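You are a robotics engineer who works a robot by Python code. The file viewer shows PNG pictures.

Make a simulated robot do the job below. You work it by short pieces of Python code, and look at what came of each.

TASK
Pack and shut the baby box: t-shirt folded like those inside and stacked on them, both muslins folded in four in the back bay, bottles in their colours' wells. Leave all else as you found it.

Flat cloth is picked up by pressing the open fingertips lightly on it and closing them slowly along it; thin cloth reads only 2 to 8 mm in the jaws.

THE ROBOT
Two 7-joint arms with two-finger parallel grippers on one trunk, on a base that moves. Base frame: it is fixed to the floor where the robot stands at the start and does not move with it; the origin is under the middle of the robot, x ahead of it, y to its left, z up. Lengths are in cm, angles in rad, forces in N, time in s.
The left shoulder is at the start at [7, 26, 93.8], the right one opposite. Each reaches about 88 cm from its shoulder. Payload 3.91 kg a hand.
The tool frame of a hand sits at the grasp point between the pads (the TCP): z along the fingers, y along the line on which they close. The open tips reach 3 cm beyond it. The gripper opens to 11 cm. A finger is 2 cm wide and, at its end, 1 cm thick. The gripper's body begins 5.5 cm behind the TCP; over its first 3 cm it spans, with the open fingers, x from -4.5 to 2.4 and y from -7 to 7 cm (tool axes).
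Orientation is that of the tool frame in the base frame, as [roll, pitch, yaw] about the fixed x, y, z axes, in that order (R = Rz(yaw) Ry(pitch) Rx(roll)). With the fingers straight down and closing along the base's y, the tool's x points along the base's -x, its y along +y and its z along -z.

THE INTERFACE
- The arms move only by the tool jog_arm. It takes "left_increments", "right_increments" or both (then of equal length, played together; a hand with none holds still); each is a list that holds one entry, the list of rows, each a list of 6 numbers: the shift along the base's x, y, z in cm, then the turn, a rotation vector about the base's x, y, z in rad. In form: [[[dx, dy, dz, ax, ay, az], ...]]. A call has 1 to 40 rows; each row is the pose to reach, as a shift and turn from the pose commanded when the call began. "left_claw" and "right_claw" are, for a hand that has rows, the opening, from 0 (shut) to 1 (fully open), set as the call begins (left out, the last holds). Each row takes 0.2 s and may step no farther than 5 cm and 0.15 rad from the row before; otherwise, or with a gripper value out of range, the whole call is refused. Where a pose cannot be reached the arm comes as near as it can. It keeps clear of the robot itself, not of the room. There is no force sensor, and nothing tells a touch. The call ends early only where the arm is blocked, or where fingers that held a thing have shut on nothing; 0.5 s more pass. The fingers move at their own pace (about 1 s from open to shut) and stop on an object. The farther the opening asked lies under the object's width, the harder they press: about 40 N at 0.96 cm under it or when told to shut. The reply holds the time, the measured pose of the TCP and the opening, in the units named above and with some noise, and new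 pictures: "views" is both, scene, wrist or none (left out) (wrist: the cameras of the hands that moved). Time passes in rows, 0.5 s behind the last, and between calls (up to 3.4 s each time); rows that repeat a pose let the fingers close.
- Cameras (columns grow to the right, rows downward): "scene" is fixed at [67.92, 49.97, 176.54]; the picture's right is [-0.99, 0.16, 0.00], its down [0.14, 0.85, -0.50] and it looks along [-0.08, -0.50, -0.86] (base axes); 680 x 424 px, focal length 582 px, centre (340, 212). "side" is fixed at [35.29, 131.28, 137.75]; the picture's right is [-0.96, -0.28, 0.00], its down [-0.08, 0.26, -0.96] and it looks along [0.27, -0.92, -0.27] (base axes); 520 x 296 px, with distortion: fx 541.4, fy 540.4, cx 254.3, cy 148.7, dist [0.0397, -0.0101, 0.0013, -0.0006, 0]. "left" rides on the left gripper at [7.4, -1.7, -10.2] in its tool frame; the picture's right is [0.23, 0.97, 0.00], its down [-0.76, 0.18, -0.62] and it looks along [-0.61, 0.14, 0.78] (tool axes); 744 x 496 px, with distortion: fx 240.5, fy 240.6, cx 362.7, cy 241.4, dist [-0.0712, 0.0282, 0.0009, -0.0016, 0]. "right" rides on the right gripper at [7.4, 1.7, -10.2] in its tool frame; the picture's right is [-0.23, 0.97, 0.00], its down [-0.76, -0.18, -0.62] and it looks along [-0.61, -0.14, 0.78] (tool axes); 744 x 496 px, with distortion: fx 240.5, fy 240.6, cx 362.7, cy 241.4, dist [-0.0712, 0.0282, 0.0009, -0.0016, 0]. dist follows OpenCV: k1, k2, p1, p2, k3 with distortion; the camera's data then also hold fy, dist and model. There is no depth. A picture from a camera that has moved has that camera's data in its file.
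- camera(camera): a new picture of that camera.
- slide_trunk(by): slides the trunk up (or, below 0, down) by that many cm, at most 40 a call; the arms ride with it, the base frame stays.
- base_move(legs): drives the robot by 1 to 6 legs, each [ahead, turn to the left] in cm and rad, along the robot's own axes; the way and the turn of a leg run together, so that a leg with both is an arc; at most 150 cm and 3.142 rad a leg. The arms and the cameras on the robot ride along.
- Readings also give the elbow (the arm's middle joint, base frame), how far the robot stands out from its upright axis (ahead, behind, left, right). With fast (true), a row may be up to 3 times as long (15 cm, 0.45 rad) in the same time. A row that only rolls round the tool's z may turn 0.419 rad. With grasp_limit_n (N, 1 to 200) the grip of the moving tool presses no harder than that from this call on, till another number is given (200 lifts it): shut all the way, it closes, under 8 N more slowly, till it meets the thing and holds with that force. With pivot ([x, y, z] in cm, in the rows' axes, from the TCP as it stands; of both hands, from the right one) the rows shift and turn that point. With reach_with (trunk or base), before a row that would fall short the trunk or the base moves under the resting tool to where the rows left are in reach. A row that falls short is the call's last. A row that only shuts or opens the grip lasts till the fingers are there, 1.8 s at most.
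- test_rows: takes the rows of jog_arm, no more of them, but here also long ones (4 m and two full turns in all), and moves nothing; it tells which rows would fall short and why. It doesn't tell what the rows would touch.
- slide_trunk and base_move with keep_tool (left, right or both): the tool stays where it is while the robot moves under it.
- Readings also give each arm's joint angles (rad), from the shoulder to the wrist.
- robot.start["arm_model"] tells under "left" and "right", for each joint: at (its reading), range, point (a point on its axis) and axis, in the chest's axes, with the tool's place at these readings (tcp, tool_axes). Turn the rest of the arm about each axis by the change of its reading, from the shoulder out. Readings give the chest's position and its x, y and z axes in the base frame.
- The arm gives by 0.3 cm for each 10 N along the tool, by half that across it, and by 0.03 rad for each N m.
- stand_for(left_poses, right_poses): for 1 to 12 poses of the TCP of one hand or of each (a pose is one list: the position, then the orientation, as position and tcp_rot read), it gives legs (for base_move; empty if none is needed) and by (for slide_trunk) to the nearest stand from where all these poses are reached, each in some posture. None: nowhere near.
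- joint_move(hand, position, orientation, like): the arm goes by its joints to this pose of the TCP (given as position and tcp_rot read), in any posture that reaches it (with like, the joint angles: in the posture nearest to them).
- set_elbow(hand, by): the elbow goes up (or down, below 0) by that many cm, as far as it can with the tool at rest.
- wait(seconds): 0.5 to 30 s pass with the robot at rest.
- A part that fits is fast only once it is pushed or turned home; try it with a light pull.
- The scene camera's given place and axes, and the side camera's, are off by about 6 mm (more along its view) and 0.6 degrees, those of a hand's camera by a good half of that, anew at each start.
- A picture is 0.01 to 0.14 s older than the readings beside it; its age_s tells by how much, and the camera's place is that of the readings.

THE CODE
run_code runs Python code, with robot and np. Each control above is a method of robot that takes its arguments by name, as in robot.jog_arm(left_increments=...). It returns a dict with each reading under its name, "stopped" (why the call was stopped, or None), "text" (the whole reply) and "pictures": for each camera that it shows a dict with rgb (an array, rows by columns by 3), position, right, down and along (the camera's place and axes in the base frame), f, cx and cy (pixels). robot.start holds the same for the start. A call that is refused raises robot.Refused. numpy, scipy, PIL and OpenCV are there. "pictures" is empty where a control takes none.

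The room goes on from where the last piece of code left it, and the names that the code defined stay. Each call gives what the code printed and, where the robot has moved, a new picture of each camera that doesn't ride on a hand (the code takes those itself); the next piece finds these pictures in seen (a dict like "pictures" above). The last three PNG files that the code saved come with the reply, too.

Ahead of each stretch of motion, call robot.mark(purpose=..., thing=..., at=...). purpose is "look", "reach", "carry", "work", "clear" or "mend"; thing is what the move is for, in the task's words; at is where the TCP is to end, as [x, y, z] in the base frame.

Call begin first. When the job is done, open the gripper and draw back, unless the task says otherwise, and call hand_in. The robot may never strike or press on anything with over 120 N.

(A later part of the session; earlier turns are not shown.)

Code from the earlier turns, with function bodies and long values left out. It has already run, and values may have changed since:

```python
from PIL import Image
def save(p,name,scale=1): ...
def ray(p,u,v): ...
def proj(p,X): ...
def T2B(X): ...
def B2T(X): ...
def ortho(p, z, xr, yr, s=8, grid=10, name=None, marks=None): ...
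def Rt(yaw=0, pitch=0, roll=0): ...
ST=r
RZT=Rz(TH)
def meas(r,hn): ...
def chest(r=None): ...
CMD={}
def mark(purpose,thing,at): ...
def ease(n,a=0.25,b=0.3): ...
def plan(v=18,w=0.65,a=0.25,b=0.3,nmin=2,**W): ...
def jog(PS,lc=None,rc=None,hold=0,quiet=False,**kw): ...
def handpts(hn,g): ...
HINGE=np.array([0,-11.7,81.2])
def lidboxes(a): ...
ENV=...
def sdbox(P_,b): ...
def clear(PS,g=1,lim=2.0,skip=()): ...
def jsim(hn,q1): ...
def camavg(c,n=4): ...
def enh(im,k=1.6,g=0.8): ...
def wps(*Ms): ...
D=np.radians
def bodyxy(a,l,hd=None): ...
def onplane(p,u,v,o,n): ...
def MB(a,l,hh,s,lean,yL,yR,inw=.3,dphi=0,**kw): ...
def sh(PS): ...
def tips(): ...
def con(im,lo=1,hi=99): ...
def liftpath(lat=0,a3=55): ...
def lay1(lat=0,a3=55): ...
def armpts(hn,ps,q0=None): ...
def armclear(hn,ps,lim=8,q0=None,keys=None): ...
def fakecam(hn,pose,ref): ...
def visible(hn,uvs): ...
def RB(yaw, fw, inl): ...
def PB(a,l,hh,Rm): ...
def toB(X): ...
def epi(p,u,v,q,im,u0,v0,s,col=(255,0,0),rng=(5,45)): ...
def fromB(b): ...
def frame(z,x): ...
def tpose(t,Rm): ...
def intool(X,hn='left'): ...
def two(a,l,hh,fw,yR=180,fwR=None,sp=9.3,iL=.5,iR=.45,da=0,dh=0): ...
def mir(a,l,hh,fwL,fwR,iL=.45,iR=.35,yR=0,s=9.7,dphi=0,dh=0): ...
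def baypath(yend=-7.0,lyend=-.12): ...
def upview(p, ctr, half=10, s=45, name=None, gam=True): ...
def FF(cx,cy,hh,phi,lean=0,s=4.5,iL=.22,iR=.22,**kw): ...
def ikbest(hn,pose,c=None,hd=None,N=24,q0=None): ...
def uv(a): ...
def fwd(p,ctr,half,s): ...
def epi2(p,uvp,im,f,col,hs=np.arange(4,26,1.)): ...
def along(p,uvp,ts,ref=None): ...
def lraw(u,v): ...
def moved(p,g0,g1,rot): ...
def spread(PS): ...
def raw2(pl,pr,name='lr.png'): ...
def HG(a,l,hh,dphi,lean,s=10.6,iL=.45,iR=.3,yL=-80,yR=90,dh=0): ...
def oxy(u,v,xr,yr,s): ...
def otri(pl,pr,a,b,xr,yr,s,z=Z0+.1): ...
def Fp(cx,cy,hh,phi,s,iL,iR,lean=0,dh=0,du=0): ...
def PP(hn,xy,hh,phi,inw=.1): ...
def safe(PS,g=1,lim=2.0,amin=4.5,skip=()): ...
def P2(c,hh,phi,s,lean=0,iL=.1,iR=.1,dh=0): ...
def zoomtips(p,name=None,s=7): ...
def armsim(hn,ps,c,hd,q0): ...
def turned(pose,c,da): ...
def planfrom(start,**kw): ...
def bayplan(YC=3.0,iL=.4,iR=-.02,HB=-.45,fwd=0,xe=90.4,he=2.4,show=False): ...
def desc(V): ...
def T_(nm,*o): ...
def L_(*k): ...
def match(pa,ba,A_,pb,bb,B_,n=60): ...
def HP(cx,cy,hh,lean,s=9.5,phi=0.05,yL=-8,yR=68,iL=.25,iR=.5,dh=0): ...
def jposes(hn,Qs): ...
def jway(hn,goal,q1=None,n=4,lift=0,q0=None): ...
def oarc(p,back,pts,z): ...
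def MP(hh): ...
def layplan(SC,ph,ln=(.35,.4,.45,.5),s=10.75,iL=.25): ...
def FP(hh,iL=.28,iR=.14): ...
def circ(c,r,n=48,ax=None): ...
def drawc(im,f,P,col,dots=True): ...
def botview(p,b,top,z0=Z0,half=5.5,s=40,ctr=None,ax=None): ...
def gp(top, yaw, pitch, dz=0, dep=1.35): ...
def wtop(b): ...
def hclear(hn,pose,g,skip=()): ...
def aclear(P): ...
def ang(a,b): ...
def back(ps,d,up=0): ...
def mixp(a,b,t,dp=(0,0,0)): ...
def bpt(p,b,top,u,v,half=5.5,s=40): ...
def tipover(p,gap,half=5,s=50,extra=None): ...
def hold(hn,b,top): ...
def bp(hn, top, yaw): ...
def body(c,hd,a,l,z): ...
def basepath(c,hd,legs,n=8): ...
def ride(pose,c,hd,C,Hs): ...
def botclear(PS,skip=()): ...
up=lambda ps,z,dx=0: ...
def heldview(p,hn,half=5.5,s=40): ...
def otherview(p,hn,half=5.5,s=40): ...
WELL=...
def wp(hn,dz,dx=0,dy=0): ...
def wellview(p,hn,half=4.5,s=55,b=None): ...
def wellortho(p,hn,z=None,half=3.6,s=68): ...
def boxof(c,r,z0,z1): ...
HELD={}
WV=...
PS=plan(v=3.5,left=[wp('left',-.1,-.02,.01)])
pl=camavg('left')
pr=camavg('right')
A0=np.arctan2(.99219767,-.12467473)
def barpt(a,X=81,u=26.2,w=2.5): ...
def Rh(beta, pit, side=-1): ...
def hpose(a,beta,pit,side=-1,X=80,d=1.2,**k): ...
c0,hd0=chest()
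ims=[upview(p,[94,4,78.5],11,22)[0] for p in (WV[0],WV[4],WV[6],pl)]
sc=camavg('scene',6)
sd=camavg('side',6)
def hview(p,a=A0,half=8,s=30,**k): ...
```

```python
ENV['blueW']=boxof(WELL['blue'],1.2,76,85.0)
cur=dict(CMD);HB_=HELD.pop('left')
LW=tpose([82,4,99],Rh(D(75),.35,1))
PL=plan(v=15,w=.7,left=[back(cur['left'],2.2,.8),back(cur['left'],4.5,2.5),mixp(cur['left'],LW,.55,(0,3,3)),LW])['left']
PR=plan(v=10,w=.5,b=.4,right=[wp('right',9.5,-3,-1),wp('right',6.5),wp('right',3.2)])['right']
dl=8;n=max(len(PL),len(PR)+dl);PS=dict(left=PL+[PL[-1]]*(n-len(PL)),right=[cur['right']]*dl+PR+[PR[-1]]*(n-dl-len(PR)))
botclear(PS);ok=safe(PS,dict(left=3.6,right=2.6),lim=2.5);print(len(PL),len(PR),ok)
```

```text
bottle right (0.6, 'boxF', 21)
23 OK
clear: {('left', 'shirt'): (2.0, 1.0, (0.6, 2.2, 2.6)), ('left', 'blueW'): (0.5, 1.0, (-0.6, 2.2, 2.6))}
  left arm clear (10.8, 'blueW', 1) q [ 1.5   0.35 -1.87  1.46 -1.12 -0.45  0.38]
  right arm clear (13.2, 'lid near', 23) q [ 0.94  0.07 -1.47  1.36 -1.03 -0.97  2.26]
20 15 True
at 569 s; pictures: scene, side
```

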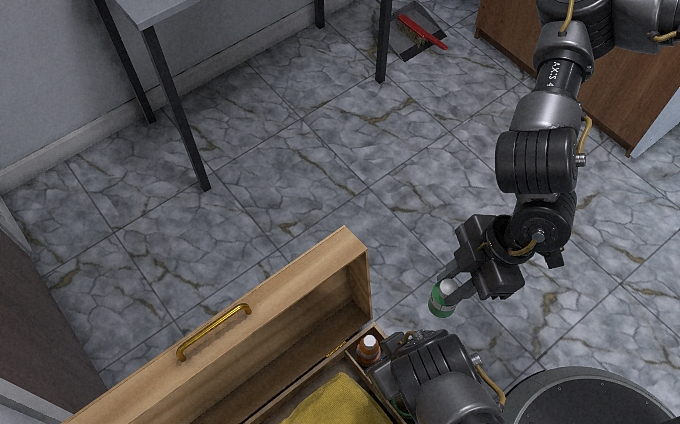

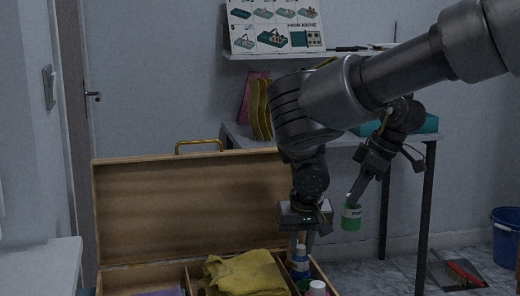

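```python
mark('clear','blue bottle',LW[0])
jog(dict(left=[cur['left']]*2),lc=3.6,quiet=True)
jog({h:PS[h][:dl] for h in ['left']},quiet=True) if False else None
mark('carry','green bottle',wp('right',0)[0])
jog(PS)
pl=camavg('left',6);pr=camavg('right',6);WV+=[pl,pr]
Image.fromarray(wellortho(pr,'right')).save('b.png')
Image.fromarray(enh(ortho(pl,78.3,(56,106),(-13,13),s=20,grid=5),1.6,.7)).save('w.png')
```

```text
left at [ 81.01   4.73 101.73] err [0.03 0.   0.01] [ 0.004 -0.001  0.002] gap 3.65 q [ 1.65  0.28 -2.17  1.49 -0.94 -0.31  0.53]
right at [60.67  2.02 88.9 ] err [ 0.    0.02 -0.08] [ 0.    -0.003  0.004] gap 2.62 q [ 1.06  0.05 -1.69  1.37 -0.99 -0.84  2.44]
chest z 137.87 t 574.4
right bottom [61.59  1.41 79.87] axis [-0.003 -0.     1.   ] well [61.56  1.38]
at 574 s; pictures: scene, side, b.png, w.png
```

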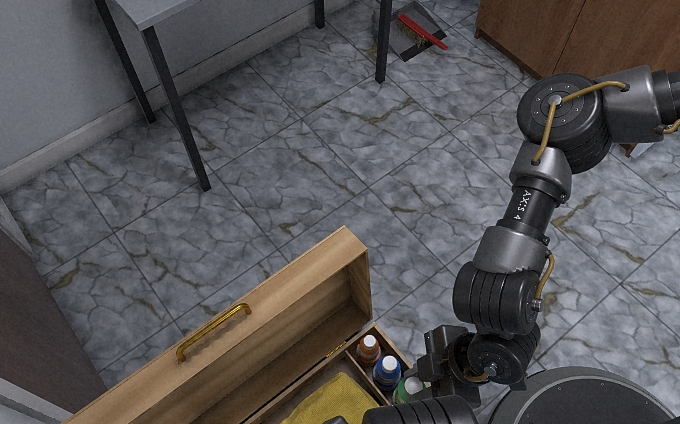

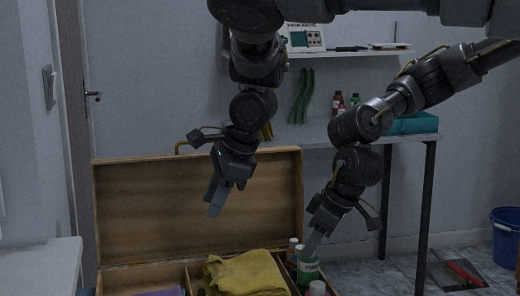

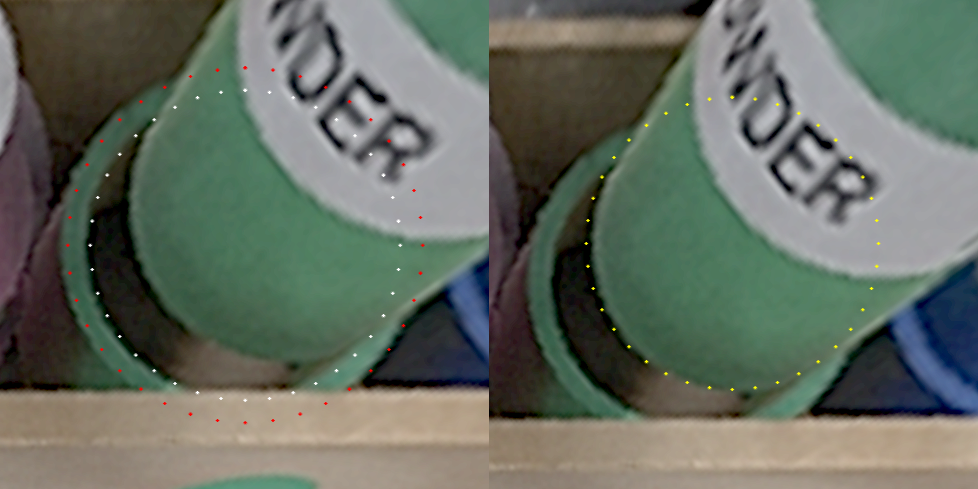

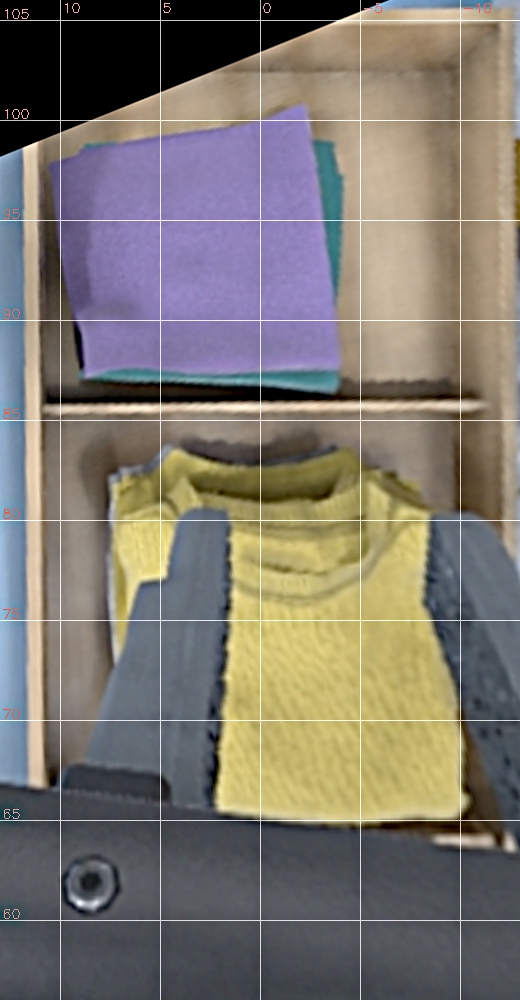

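```python
PS=plan(v=3.5,right=[wp('right',2.4,-.01,.05),wp('right',-.02,-.01,.05)])
jog(PS);pr=camavg('right');pl=camavg('left')
Image.fromarray(np.hstack([heldview(pr,'right',5.4)])).save('b.png')
```

```text
right at [60.66  2.05 85.75] err [ 0.   -0.   -0.01] [ 0.001 -0.001  0.004] gap 2.62 q [ 1.03  0.04 -1.76  1.29 -0.85 -0.81  2.35]
chest z 138.04 t 575.9
at 576 s; pictures: scene, side, b.png
```

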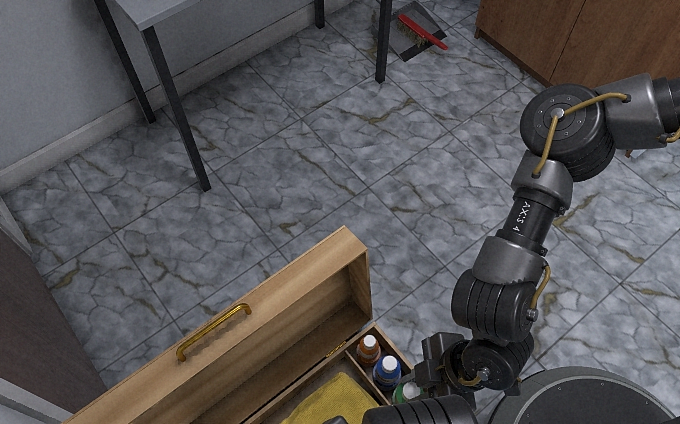

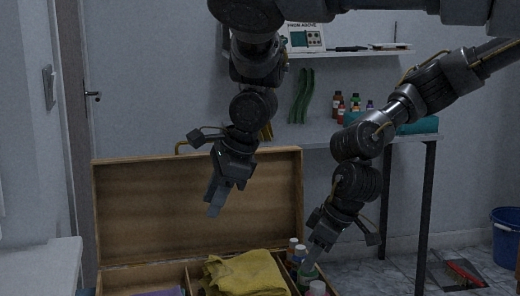

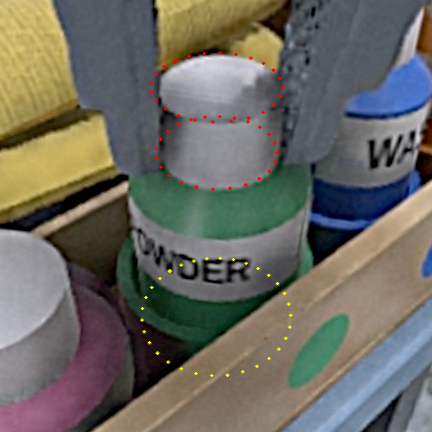

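```python
cur=dict(CMD);HELD={}
ENV['greenW']=boxof(WELL['green'],1.35,76,84.3)
RP=tpose([48,-3,91],Rt(D(-12),.6))
B0,PIT=58,.3
HP0=hpose(A0,D(B0),PIT,1,X=81);LPRE=back(HP0,5)
PR=plan(v=13,w=.6,right=[back(cur['right'],2.2,1),back(cur['right'],4.5,2.5),RP])['right']
PL=plan(v=14,w=.6,left=[mixp(cur['left'],LPRE,.55,(0,2,4)),LPRE])['left']
n=max(len(PL),len(PR));PS=dict(left=PL+[PL[-1]]*(n-len(PL)),right=PR+[PR[-1]]*(n-len(PR)))
ok=safe(PS,3.7,lim=4);print(ok,len(PL),len(PR))
ims=[]
for p in (WV[0],WV[6],WV[3],WV[5],pl,sc):
    for X in (65.5,):
        ctr=np.array([X,-11.7,81.2]);im=np.ascontiguousarray(upview(p,ctr,8,20)[0]);f=fwd(p,ctr,8,20);drawc(im,f,[[x,-11.7,81.2] for x in np.arange(57.8,75,1.)],(255,0,0));ims.append(im)
Image.fromarray(np.vstack([np.hstack(ims[:3]),np.hstack(ims[3:])])).save('h.png')
```

```text
13 OK
clear: {('left', 'handle'): (3.4, 13.0, (-0.6, -2.2, 2.6)), ('right', 'boxF'): (2.5, 1.0, (0.6, -2.2, 2.6)), ('right', 'shirt'): (2.5, 1.0, (-0.6, 2.2, 2.6)), ('right', 'pinkW'): (2.2, 1.0, (0.6, 2.2, 2.6)), ('right', 'blueW'): (1.7, 1.0, (-0.6, -2.2, 2.6)), ('right', 'greenW'): (0.0, 1.0, (-0.6, 2.2, 2.6))}
  left arm clear (14.2, 'handle', 13) q [ 1.58  0.04 -1.76  0.91 -0.92 -0.26  0.18]
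  right arm clear (10.6, 'greenW', 1) q [ 0.84  0.64 -1.46  2.   -0.69 -0.91  1.67]
True 13 13
at 576 s; pictures: scene, side, h.png
```

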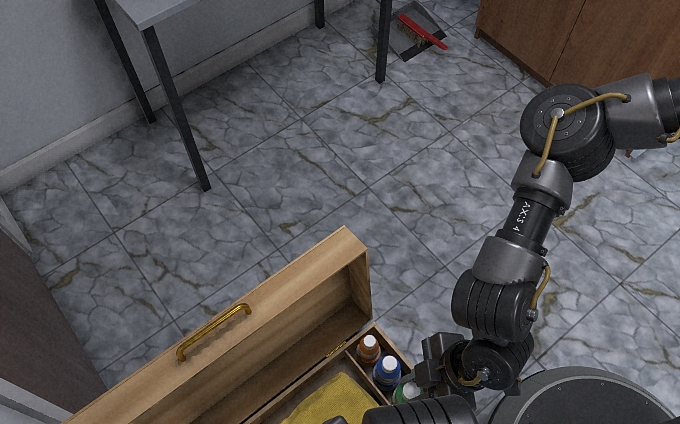

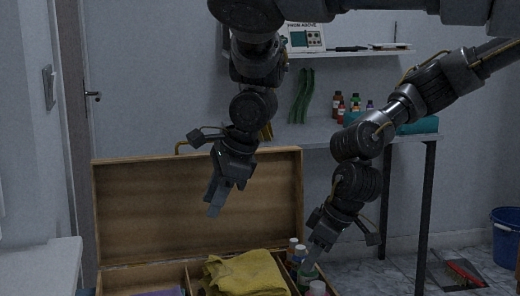

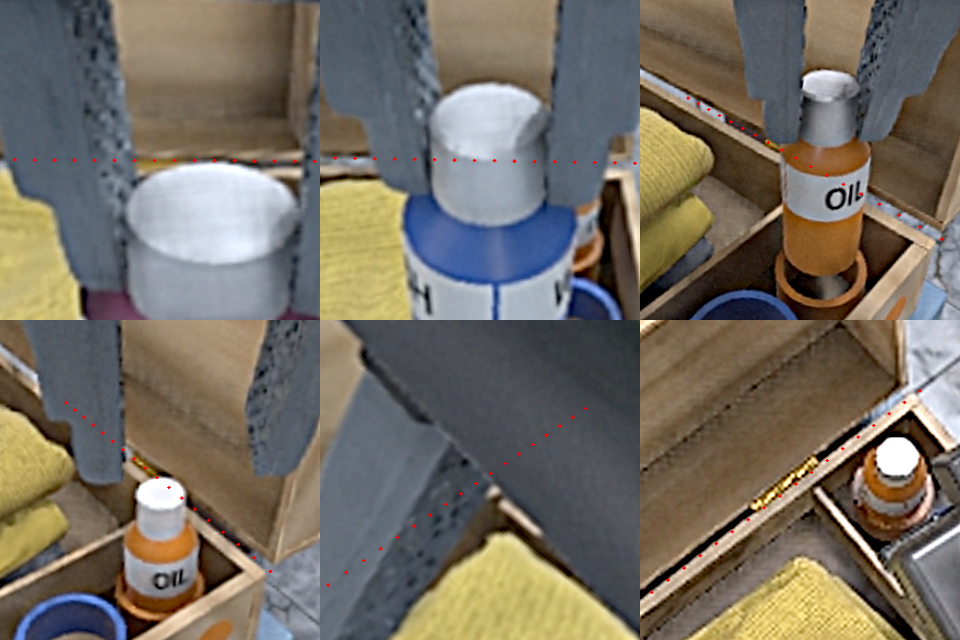

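```python
mark('clear','green bottle',RP[0])
jog(dict(right=[cur['right']]*2),rc=3.7,quiet=True)
mark('reach','lid handle',HP0[0])
jog(PS,lc=4)
pl=camavg('left',6);pr=camavg('right',6);WV+=[pl,pr]
save(dict(pr,rgb=enh(np.asarray(pr['rgb'])[::-1,::-1].copy())),'r.png',1.5)
ims=[hview(pl,s=40,half=6)]
ctr=np.array([60,-12,81.5]);im=np.ascontiguousarray(upview(pr,ctr,6,40)[0]);f=fwd(pr,ctr,6,40);drawc(im,f,[[x,-11.7,81.2] for x in np.arange(57.8,75,1.)],(255,0,0));ims.append(im)
Image.fromarray(np.hstack(ims)).save('h.png')
save(dict(pl,rgb=enh(np.asarray(pl['rgb'])[::-1,::-1].copy())),'l.png',1.5)
```

```text
left at [ 79.03 -13.91 112.39] err [ 0.04  0.09 -0.  ] [-0.001  0.002  0.002] gap 4.03 q [ 1.68  0.01 -2.05  0.97 -0.8  -0.1   0.4 ]
right at [46.35 -2.61 93.47] err [ 0.01  0.04 -0.01] [-0.002  0.004  0.002] gap 3.71 q [ 1.09  0.61 -1.83  2.01 -0.53 -0.87  1.81]
chest z 137.98 t 579.9
at 580 s; pictures: scene, side, r.png, h.png, l.png
```

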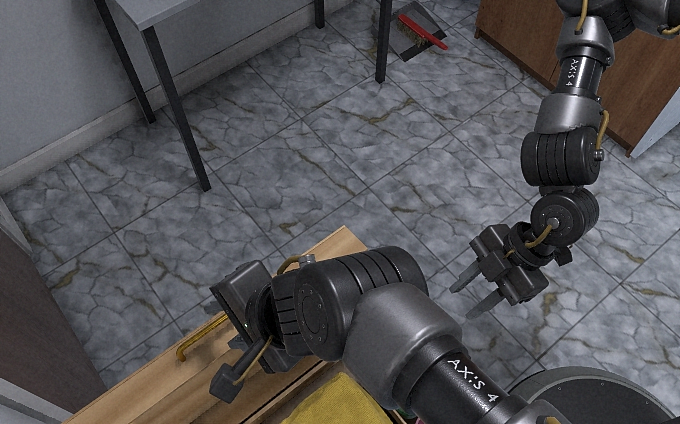

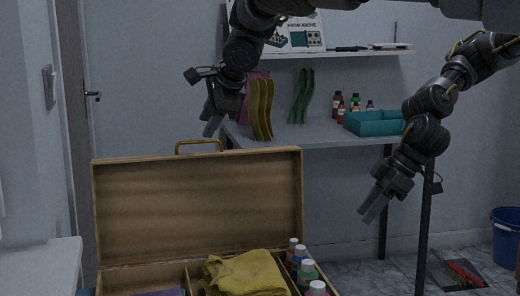

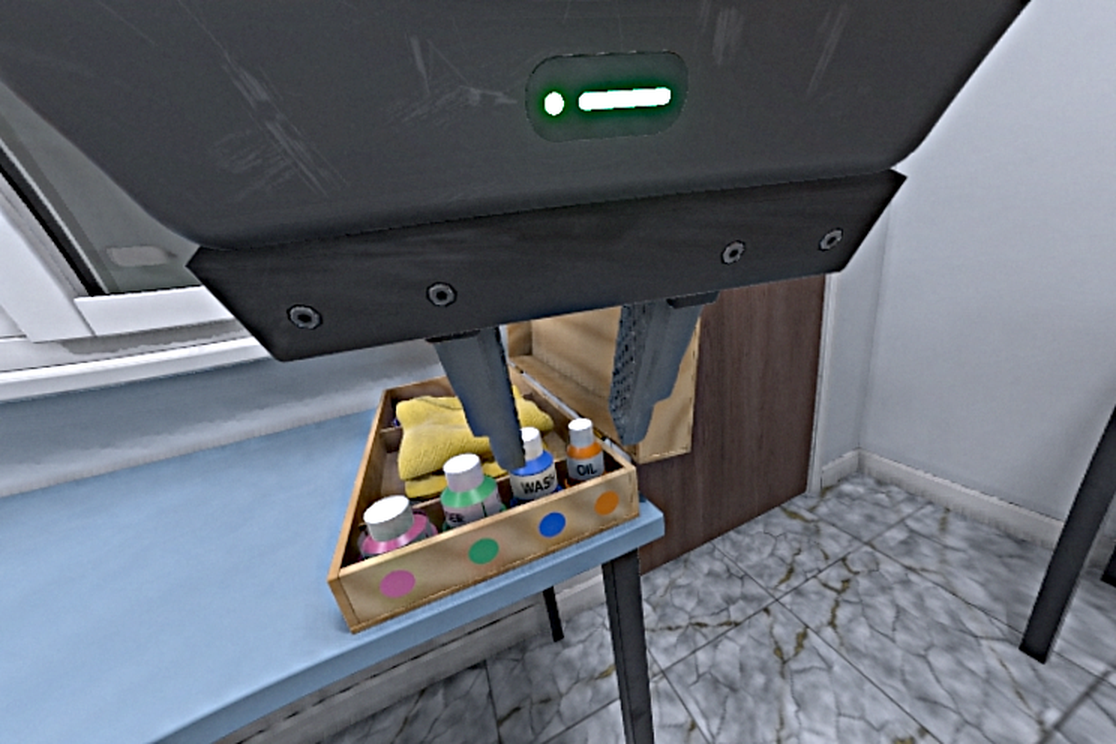

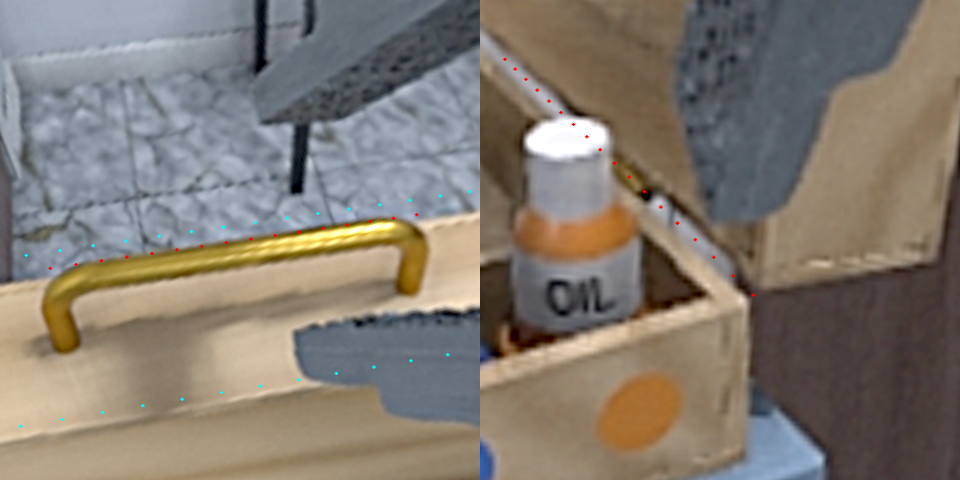

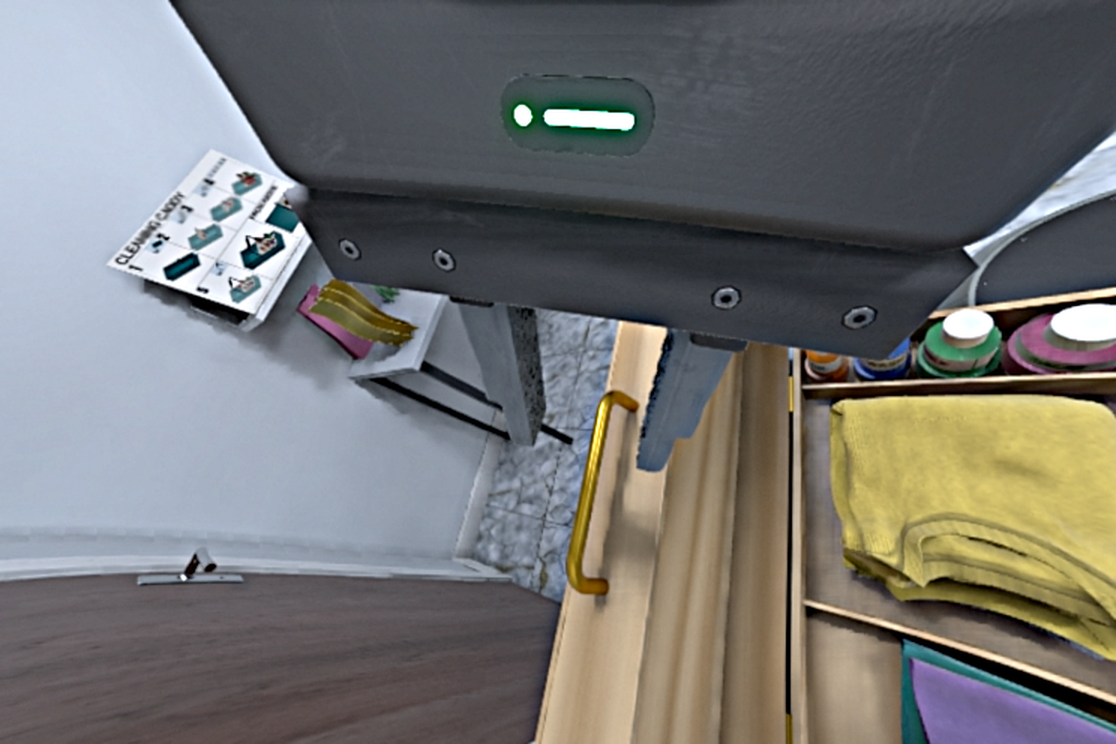

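```python
def yzview(p,ctr,half=3,s=70,L=8):
    im=np.ascontiguousarray(upview(p,ctr,half,s)[0]);f=fwd(p,ctr,half,s)
    o=B2T(np.array(p['position']));d=np.array(ctr)-o;nrm=np.cross([1,0,0],d);nrm/=np.linalg.norm(nrm)
    for k,col in ((0,(255,0,0)),(.5,(0,255,255)),(-.5,(255,255,255))): drawc(im,f,[np.array(ctr)+[x,0,0]+k*nrm for x in np.arange(-L,L,.4)],col)
    print('cam',o.round(1),'normal',nrm.round(2));return im
bc=barpt(A0,81);hc=np.array([66,-11.7,81.2])
pLW=WV[-4]
print(bc,proj(pLW,T2B(bc)))
Image.fromarray(np.vstack([np.hstack([yzview(p,bc,s=52) for p in (pl,pLW,sd)]),np.hstack([yzview(p,c_,s=52) for p,c_ in ((pl,hc),(pr,hc),(WV[6],hc+[30,0,0]))])])).save('h.png')
```

```text
[ 81.         -17.44697209 106.88389207] [[664.1949859 288.4061788]]
cam [ 82.9  -6.8 121.5] normal [ 0.    0.81 -0.59]
cam [ 84.3   8.9 112.8] normal [ 0.    0.22 -0.98]
cam [ 93.9  98.3 137.8] normal [ 0.    0.26 -0.97]
cam [ 82.9  -6.8 121.5] normal [ 0.    0.99 -0.12]
cam [35.6  1.2 97.4] normal [ 0.    0.78 -0.62]
cam [ 64.8  15.5 104.4] normal [ 0.    0.65 -0.76]
at 580 s; pictures: h.png
```

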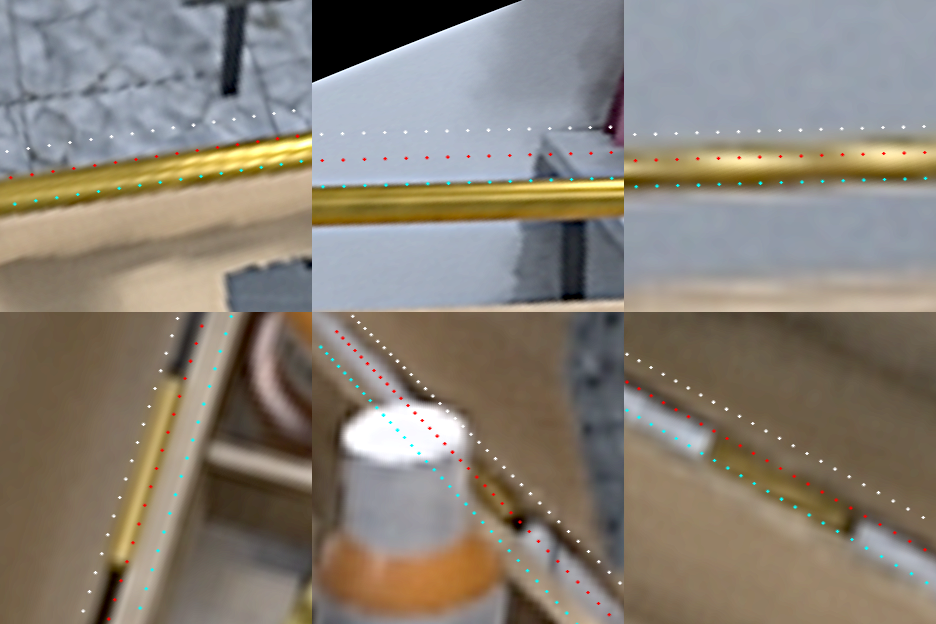

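```python
HINGE=np.array([0,-11.88,80.87]);BAR0=np.array([81,-17.7,106.15]);RB_=np.hypot(*(BAR0-HINGE)[1:]);TB0=np.arctan2(BAR0[2]-HINGE[2],BAR0[1]-HINGE[1]);print(RB_,np.degrees(TB0))
def bar(t): return np.array([81,HINGE[1]+RB_*np.cos(t),HINGE[2]+RB_*np.sin(t)])
TB1=D(6.0);B1=22
def lidpose(t,d=1.3):
    s=(TB0-t)/(TB0-TB1);R=Rh(D(B0+(B1-B0)*s),PIT,1);return (bar(t)-(3-d)*R[:,2],R)
G=lidpose(TB0)
PS=plan(v=6,left=[back(G,2.5),G])
arc=[lidpose(t) for t in np.linspace(TB0,TB1,25)]
q=armsim('left',PS['left'],*chest(),ST['left_joint angles'])
keep={k:ENV.pop(k) for k in list(ENV) if k.startswith('lid') or k=='handle'}
armsim('left',arc,*chest(),q);clear(dict(left=arc,right=[CMD['right']]*25),.8,lim=4);print(sh(dict(left=PS['left']+arc)))
w=[]
for t,ps in zip(np.linspace(TB0,TB1,25),arc):
    Hh=handpts('left',.75);X=ps[0]+Hh[:,:3]@ps[1].T
    w.append(min((sdbox(X,b)-Hh[:,3]).min() for k,b in lidboxes(t-TB1).items() if k!='handle'))
print(np.round(w,1))
Hh=handpts('left',4);X=G[0]+Hh[:,:3]@G[1].T;print('open',min((sdbox(X,b)-Hh[:,3]).min() for k,b in lidboxes(TB0-TB1).items() if k!='handle'))
```

```text
25.941295264500578 102.96481835394337
  left clear (8.6, 'handle', 7, 15) err 0.00 margin 0.27 q [ 1.48 -0.13 -1.89  0.49 -0.79 -0.07  0.05] elbow [ 67.1  19.  133.7]
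  left clear (12.9, 'boxL', 25, 15) err 0.00 margin 0.27 q [ 0.53  0.69 -1.58  1.32  0.6  -0.13 -0.64] elbow [ 74.6  54.6 111.1]
clear: {('left', 'boxL'): (1.6, 25.0, (-0.6, -0.8, 2.6))}
OK
[0.7 0.7 0.7 0.7 0.7 0.8 0.8 0.8 0.8 0.8 0.8 0.8 0.9 0.9 0.9 1.  0.9 0.9
 0.9 0.9 0.8 0.8 0.8 0.8 0.8]
open -0.2721256639280426
at 580 s; pictures: scene, side
```

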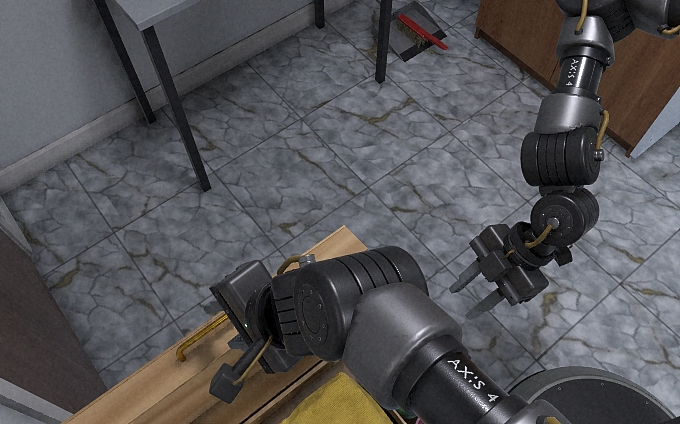

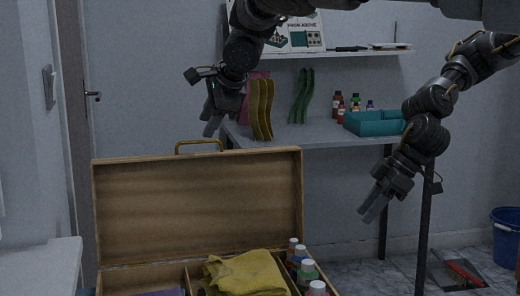

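```python
B0=60
def lidpose(t,d=1.15):
    s=(TB0-t)/(TB0-TB1);R=Rh(D(B0+(B1-B0)*s),PIT,1);return (bar(t)-(3-d)*R[:,2],R)
G=lidpose(TB0)
Hh=handpts('left',2.0);X=G[0]+Hh[:,:3]@G[1].T;print('open',min((sdbox(X,b)-Hh[:,3]).min() for k,b in lidboxes(TB0-TB1).items() if k!='handle'))
PS=plan(v=5,left=[back(G,2.5),G])
if safe(PS,2):
    jog(PS,lc=2.0,grasp_limit_n=12)
    pl=camavg('left');P,R=pl['tool'];print('bar in tool',(R.T@(BAR0-P)).round(2))
    Image.fromarray(np.hstack([tipover(pl,ST['left_finger_gap'],s=48),yzview(pl,BAR0,5,48)])).save('h.png')
```

```text
open 0.4850699537024866
8 OK
clear: {}
  left arm clear (29.0, 'wall', 8) q [ 1.48 -0.2  -1.92  0.35 -0.82  0.01  0.02]
left at [ 80.47 -16.77 107.67] err [ 0.02  0.04 -0.01] [-0.004  0.     0.002] gap 1.95 q [ 1.53 -0.18 -2.15  0.49 -0.74  0.1   0.25]
chest z 137.98 t 582.2
bar in tool [-0.02  0.04  1.86]
cam [ 84.4  -9.9 117. ] normal [ 0.    0.81 -0.58]
at 582 s; pictures: scene, side, h.png
```

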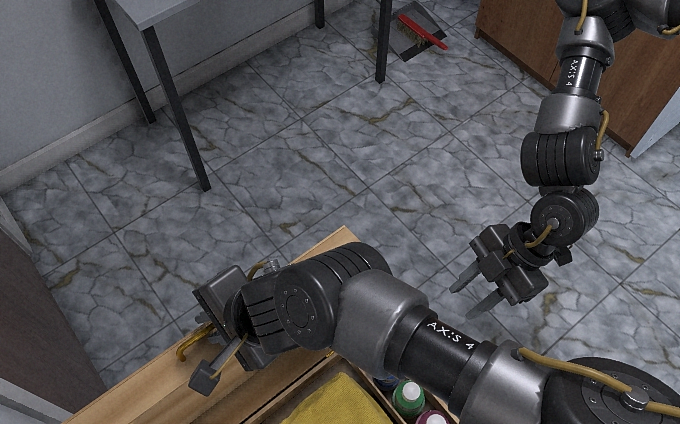

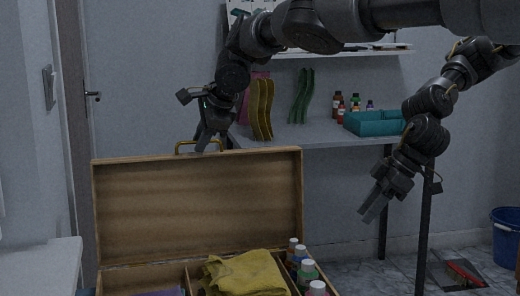

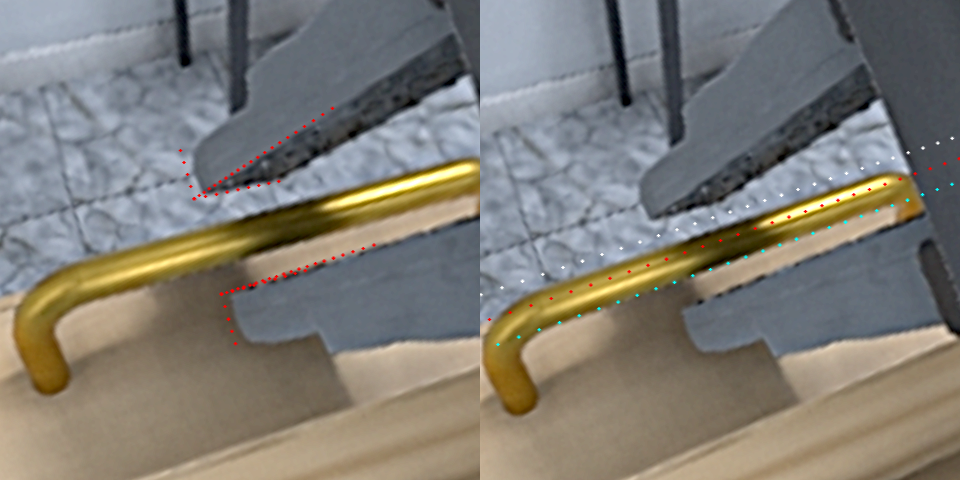

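```python
mark('work','lid of the baby box',lidpose(TB1)[0])
jog(dict(left=[G]*3),lc=0,grasp_limit_n=12)
pl=camavg('left');sd=camavg('side',6);sc=camavg('scene',6)
Image.fromarray(np.hstack([tipover(pl,ST['left_finger_gap'],s=48),upview(sd,BAR0,6,40)[0]])).save('h.png');PR0=camavg('right',6)
```

```text
left at [ 80.43 -16.67 107.61] err [-0.02  0.14 -0.07] [0.    0.006 0.007] gap 0.77 q [ 1.53 -0.18 -2.15  0.48 -0.75  0.11  0.25]
chest z 137.98 t 583.8
at 584 s; pictures: scene, side, h.png
```

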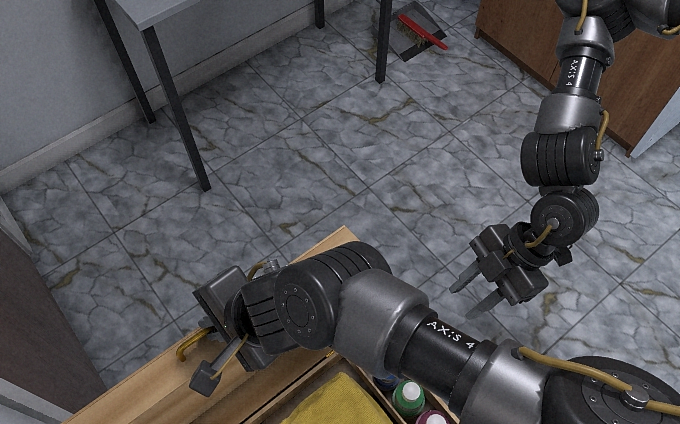

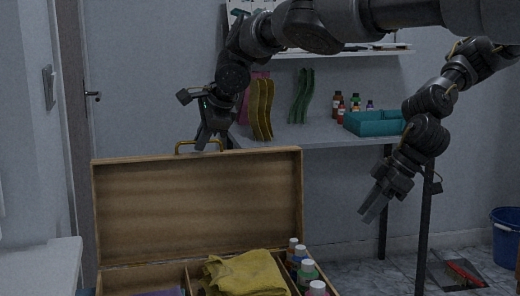

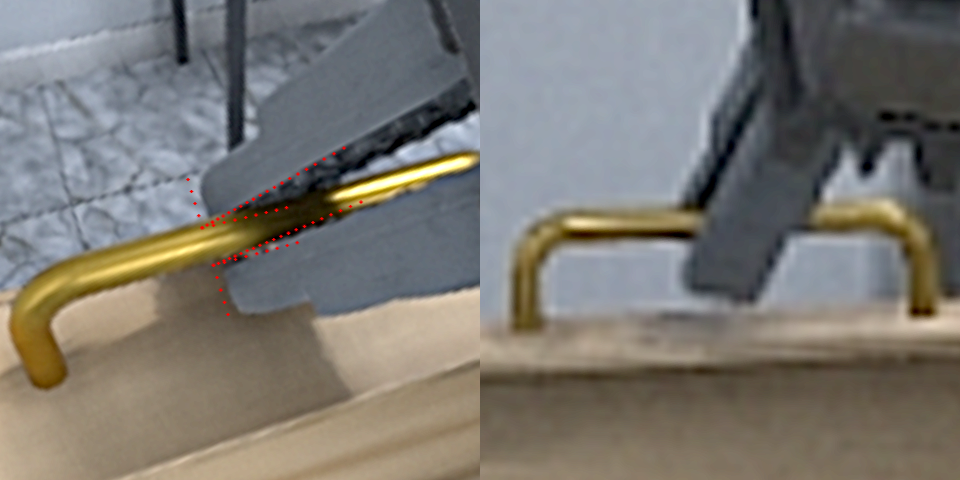

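```python
def arcrows(t0,t1,n,a=.25,b=.3): return [lidpose(t0+(t1-t0)*s) for s in ease(n,a,b)]
PS=dict(left=arcrows(TB0,D(66),11))
print(sh(PS));jog(PS)
pl=camavg('left');pr=camavg('right',6);sd=camavg('side',6)
P,R=meas(ST,'left');Bn=P+1.85*R[:,2];print('radius',np.hypot(*(Bn-HINGE)[1:]).round(2))
a=upview(PR0,[58,0,80],16,15)[0];b=upview(pr,[58,0,80],16,15)[0]
Image.fromarray(np.vstack([np.hstack([tipover(pl,ST['left_finger_gap'],s=48),upview(sd,Bn,6,40)[0]]),np.hstack([a,b])])).save('h.png')
```

```text
OK
left at [ 80.32   0.   105.98] err [-0.13  0.09  0.15] [-0.003  0.004  0.002] gap 0.8 q [ 1.59  0.48 -2.11  1.67 -0.4  -0.6   0.34]
chest z 137.95 t 586.4
radius 26.12
at 586 s; pictures: scene, side, h.png
```

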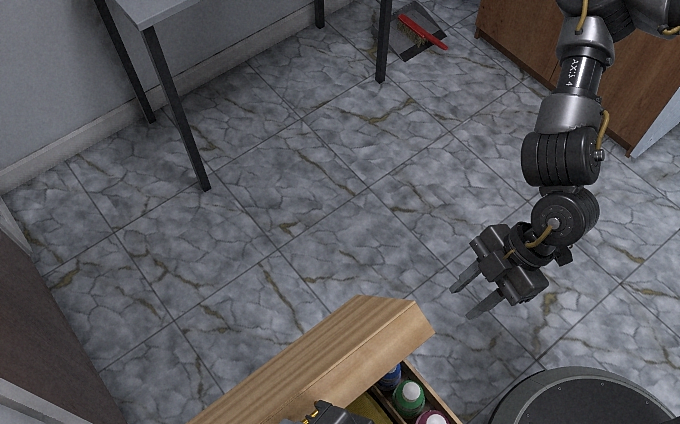

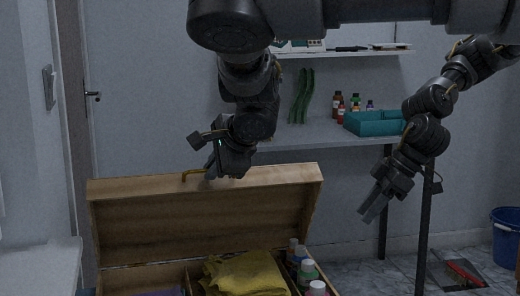

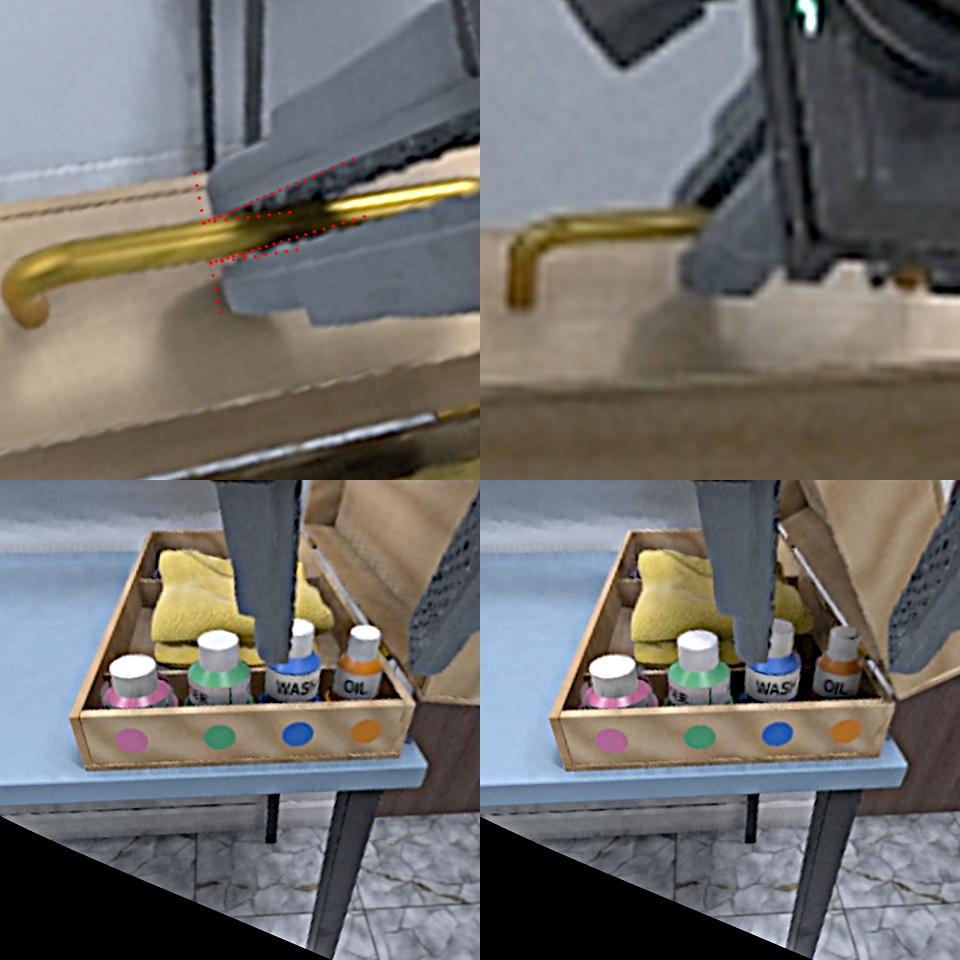

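```python
RB_+=.12
PS=dict(left=arcrows(D(66),D(11.5),16,.2,.4))
print(sh(PS));jog(PS)
pl=camavg('left');pr=camavg('right',6);sd=camavg('side',6)
P,R=meas(ST,'left');Bn=P+1.85*R[:,2];print('radius',np.hypot(*(Bn-HINGE)[1:]).round(2),Bn)
b=upview(pr,[58,0,81],15,32)[0][200:760]
Image.fromarray(np.vstack([np.hstack([tipover(pl,ST['left_finger_gap'],s=48),upview(pl,Bn+[0,-3,-2],12,20)[0]]),b])).save('h.png')
```

```text
OK
left at [80.34 15.35 86.74] err [-0.12  0.08 -0.05] [-0.     0.002 -0.004] gap 0.8 q [ 0.84  0.7  -2.11  1.42  0.79 -0.35 -0.43]
chest z 137.99 t 590.0
radius 26.13 [80.87444936 13.73962563 86.01587658]
at 590 s; pictures: scene, side, h.png
```

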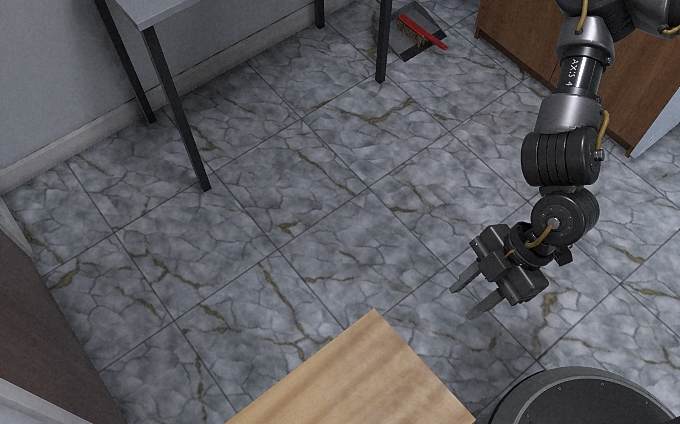

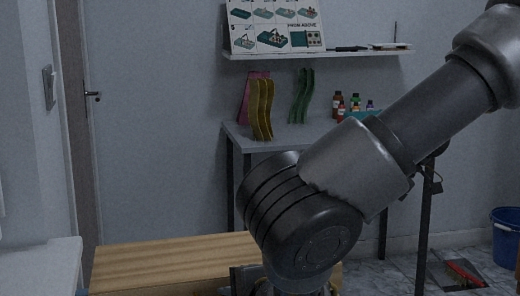

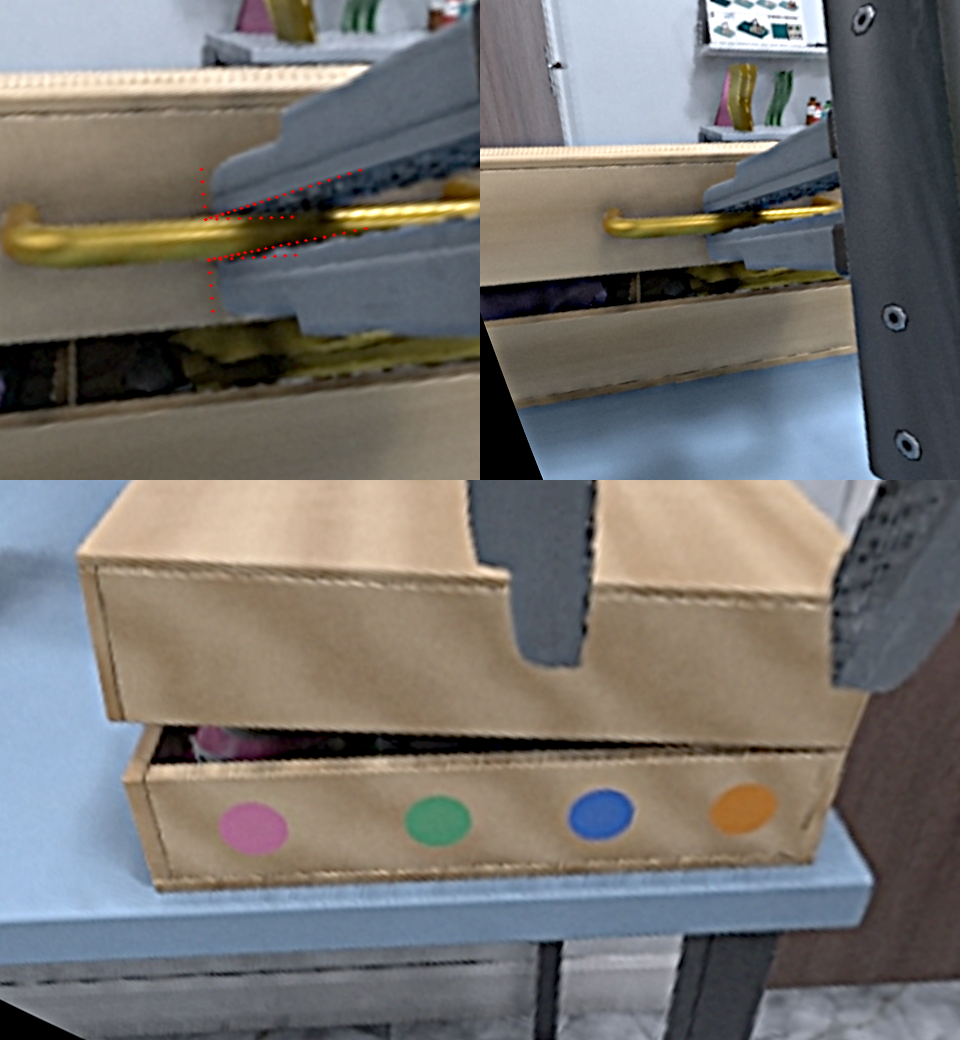

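```python
bk=upview(pr,[58,0,81],15,32)[1]
def onX(p,u,v,X=57.8):
    o,w=ray(p,u,v);o=B2T(o);w=RZT.T@w;return o+w*(X-o[0])/w[0]
a=onX(pr,*bk(108,718-280));b=onX(pr,*bk(122,778-280));print(a,b)
dang=(a[2]-b[2])/(b[1]-HINGE[1]);tn=np.arctan2(Bn[2]-HINGE[2],Bn[1]-HINGE[1]);print(np.degrees(dang),np.degrees(tn-dang))
RB_+=.05;tend=tn-dang-D(.15)
if 4<np.degrees(tend)<8:
    jog(dict(left=arcrows(D(11.5),tend,6,.2,.5)))
    pl=camavg('left');pr=camavg('right',6)
    P,R=meas(ST,'left');Bn=P+1.85*R[:,2]
    Image.fromarray(np.vstack([np.hstack([tipover(pl,ST['left_finger_gap'],s=48),upview(pl,Bn+[0,-3,-2],12,20)[0]]),upview(pr,[58,0,81],15,32)[0][200:760]])).save('h.png')
```

```text
[57.8        10.8738578  83.08168566] [57.8        10.98589355 80.88535026]
5.503425814684859 5.853702976479292
left at [80.34 15.73 84.44] err [-0.11 -0.02  0.32] [-0.006 -0.004 -0.003] gap 0.8 q [ 0.76  0.65 -2.09  1.28  0.86 -0.27 -0.4 ]
chest z 138.01 t 591.5
at 591 s; pictures: scene, side, h.png
```

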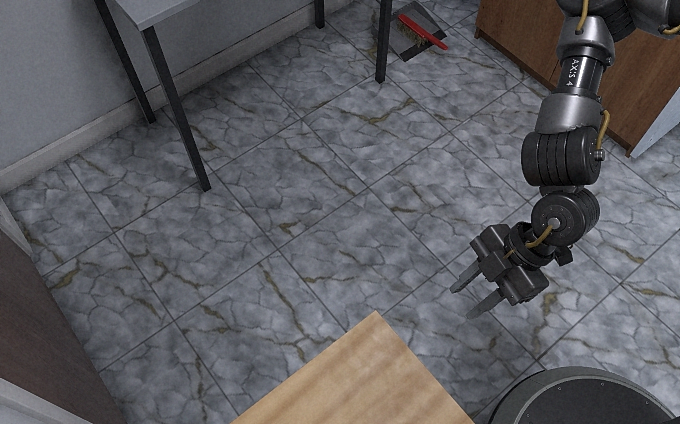

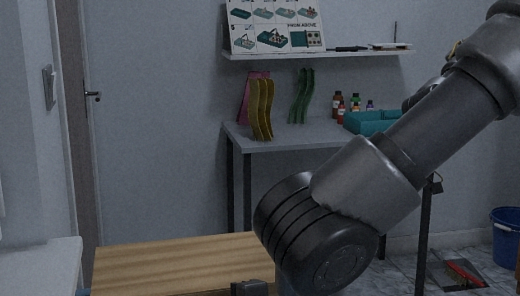

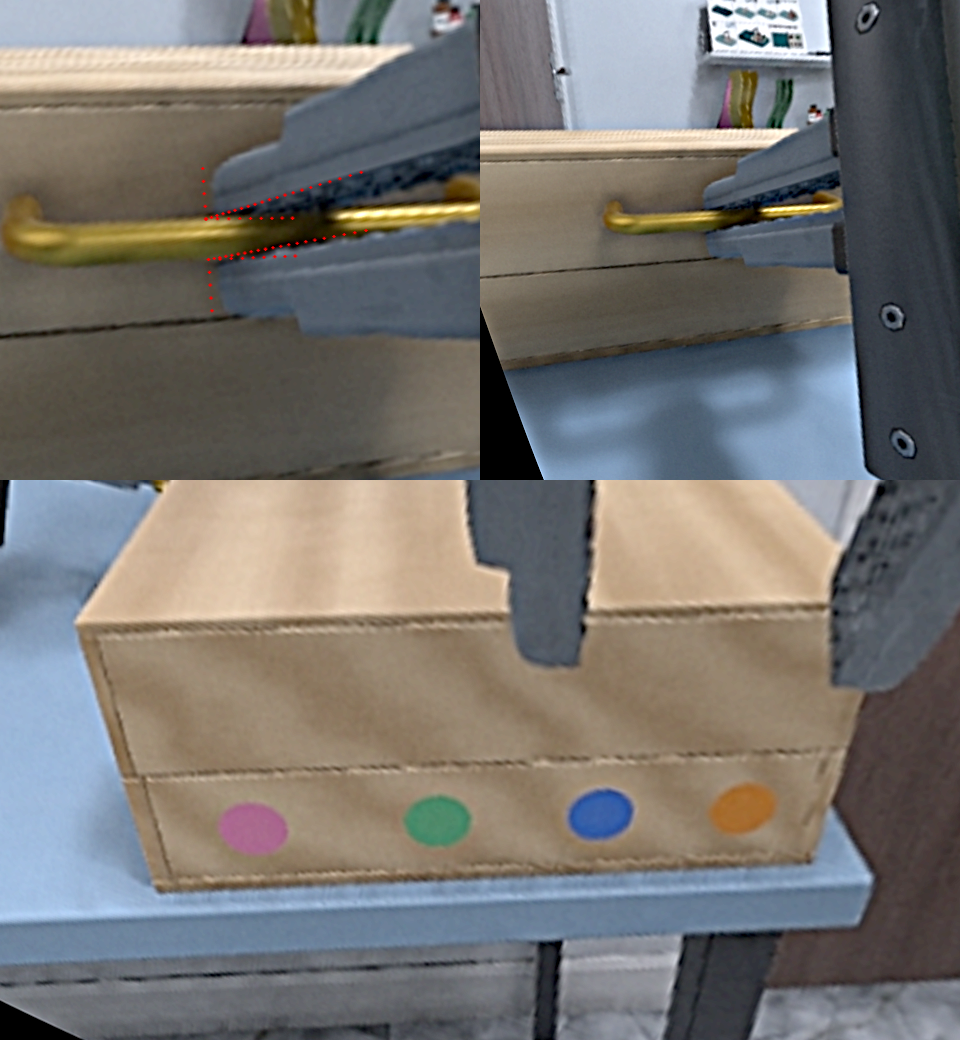

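```python
ENV.update(lidboxes(0));cur=CMD['left'];P,R=meas(ST,'left');cur=(cur[0]+[0,0,.25],cur[1])
FIN=back(cur,14,6)
mark('clear','lid handle',FIN[0])
jog(dict(left=[cur]*2),lc=2.4,grasp_limit_n=200,quiet=True)
PS=plan(v=13,left=[back(cur,3),back(cur,7,1),FIN])
if safe(PS,2.4,lim=2,skip=('handle',)):
    jog(dict(left=PS['left'][:3]),quiet=True) if False else None
    jog(PS)
pl=camavg('left');pr=camavg('right',6)
Image.fromarray(np.vstack([upview(pl,[81,11.5,81],28,17)[0][230:700,:952],upview(pr,[58,0,81],15,32)[0][260:700,:952]])).save('h.png')
save(dict(pl,rgb=enh(np.asarray(pl['rgb'])[::-1,::-1].copy())),'l.png',1.3)
```

```text
9 OK
clear: {('left', 'lid panel'): (1.7, 1.0, (-0.6, 1.5, 2.6)), ('left', 'lid top'): (1.5, 1.0, (-0.6, 1.5, 2.6))}
  left arm clear (10.2, 'handle', 1) q [ 0.52  1.1  -1.76  1.97  0.83 -0.27 -0.85]
left at [76.34 28.18 95.36] err [0.02 0.03 0.  ] [-0.001  0.004 -0.003] gap 2.4 q [ 0.76  1.06 -2.13  1.96  1.   -0.3  -0.8 ]
chest z 137.98 t 594.2
at 594 s; pictures: scene, side, h.png, l.png
```

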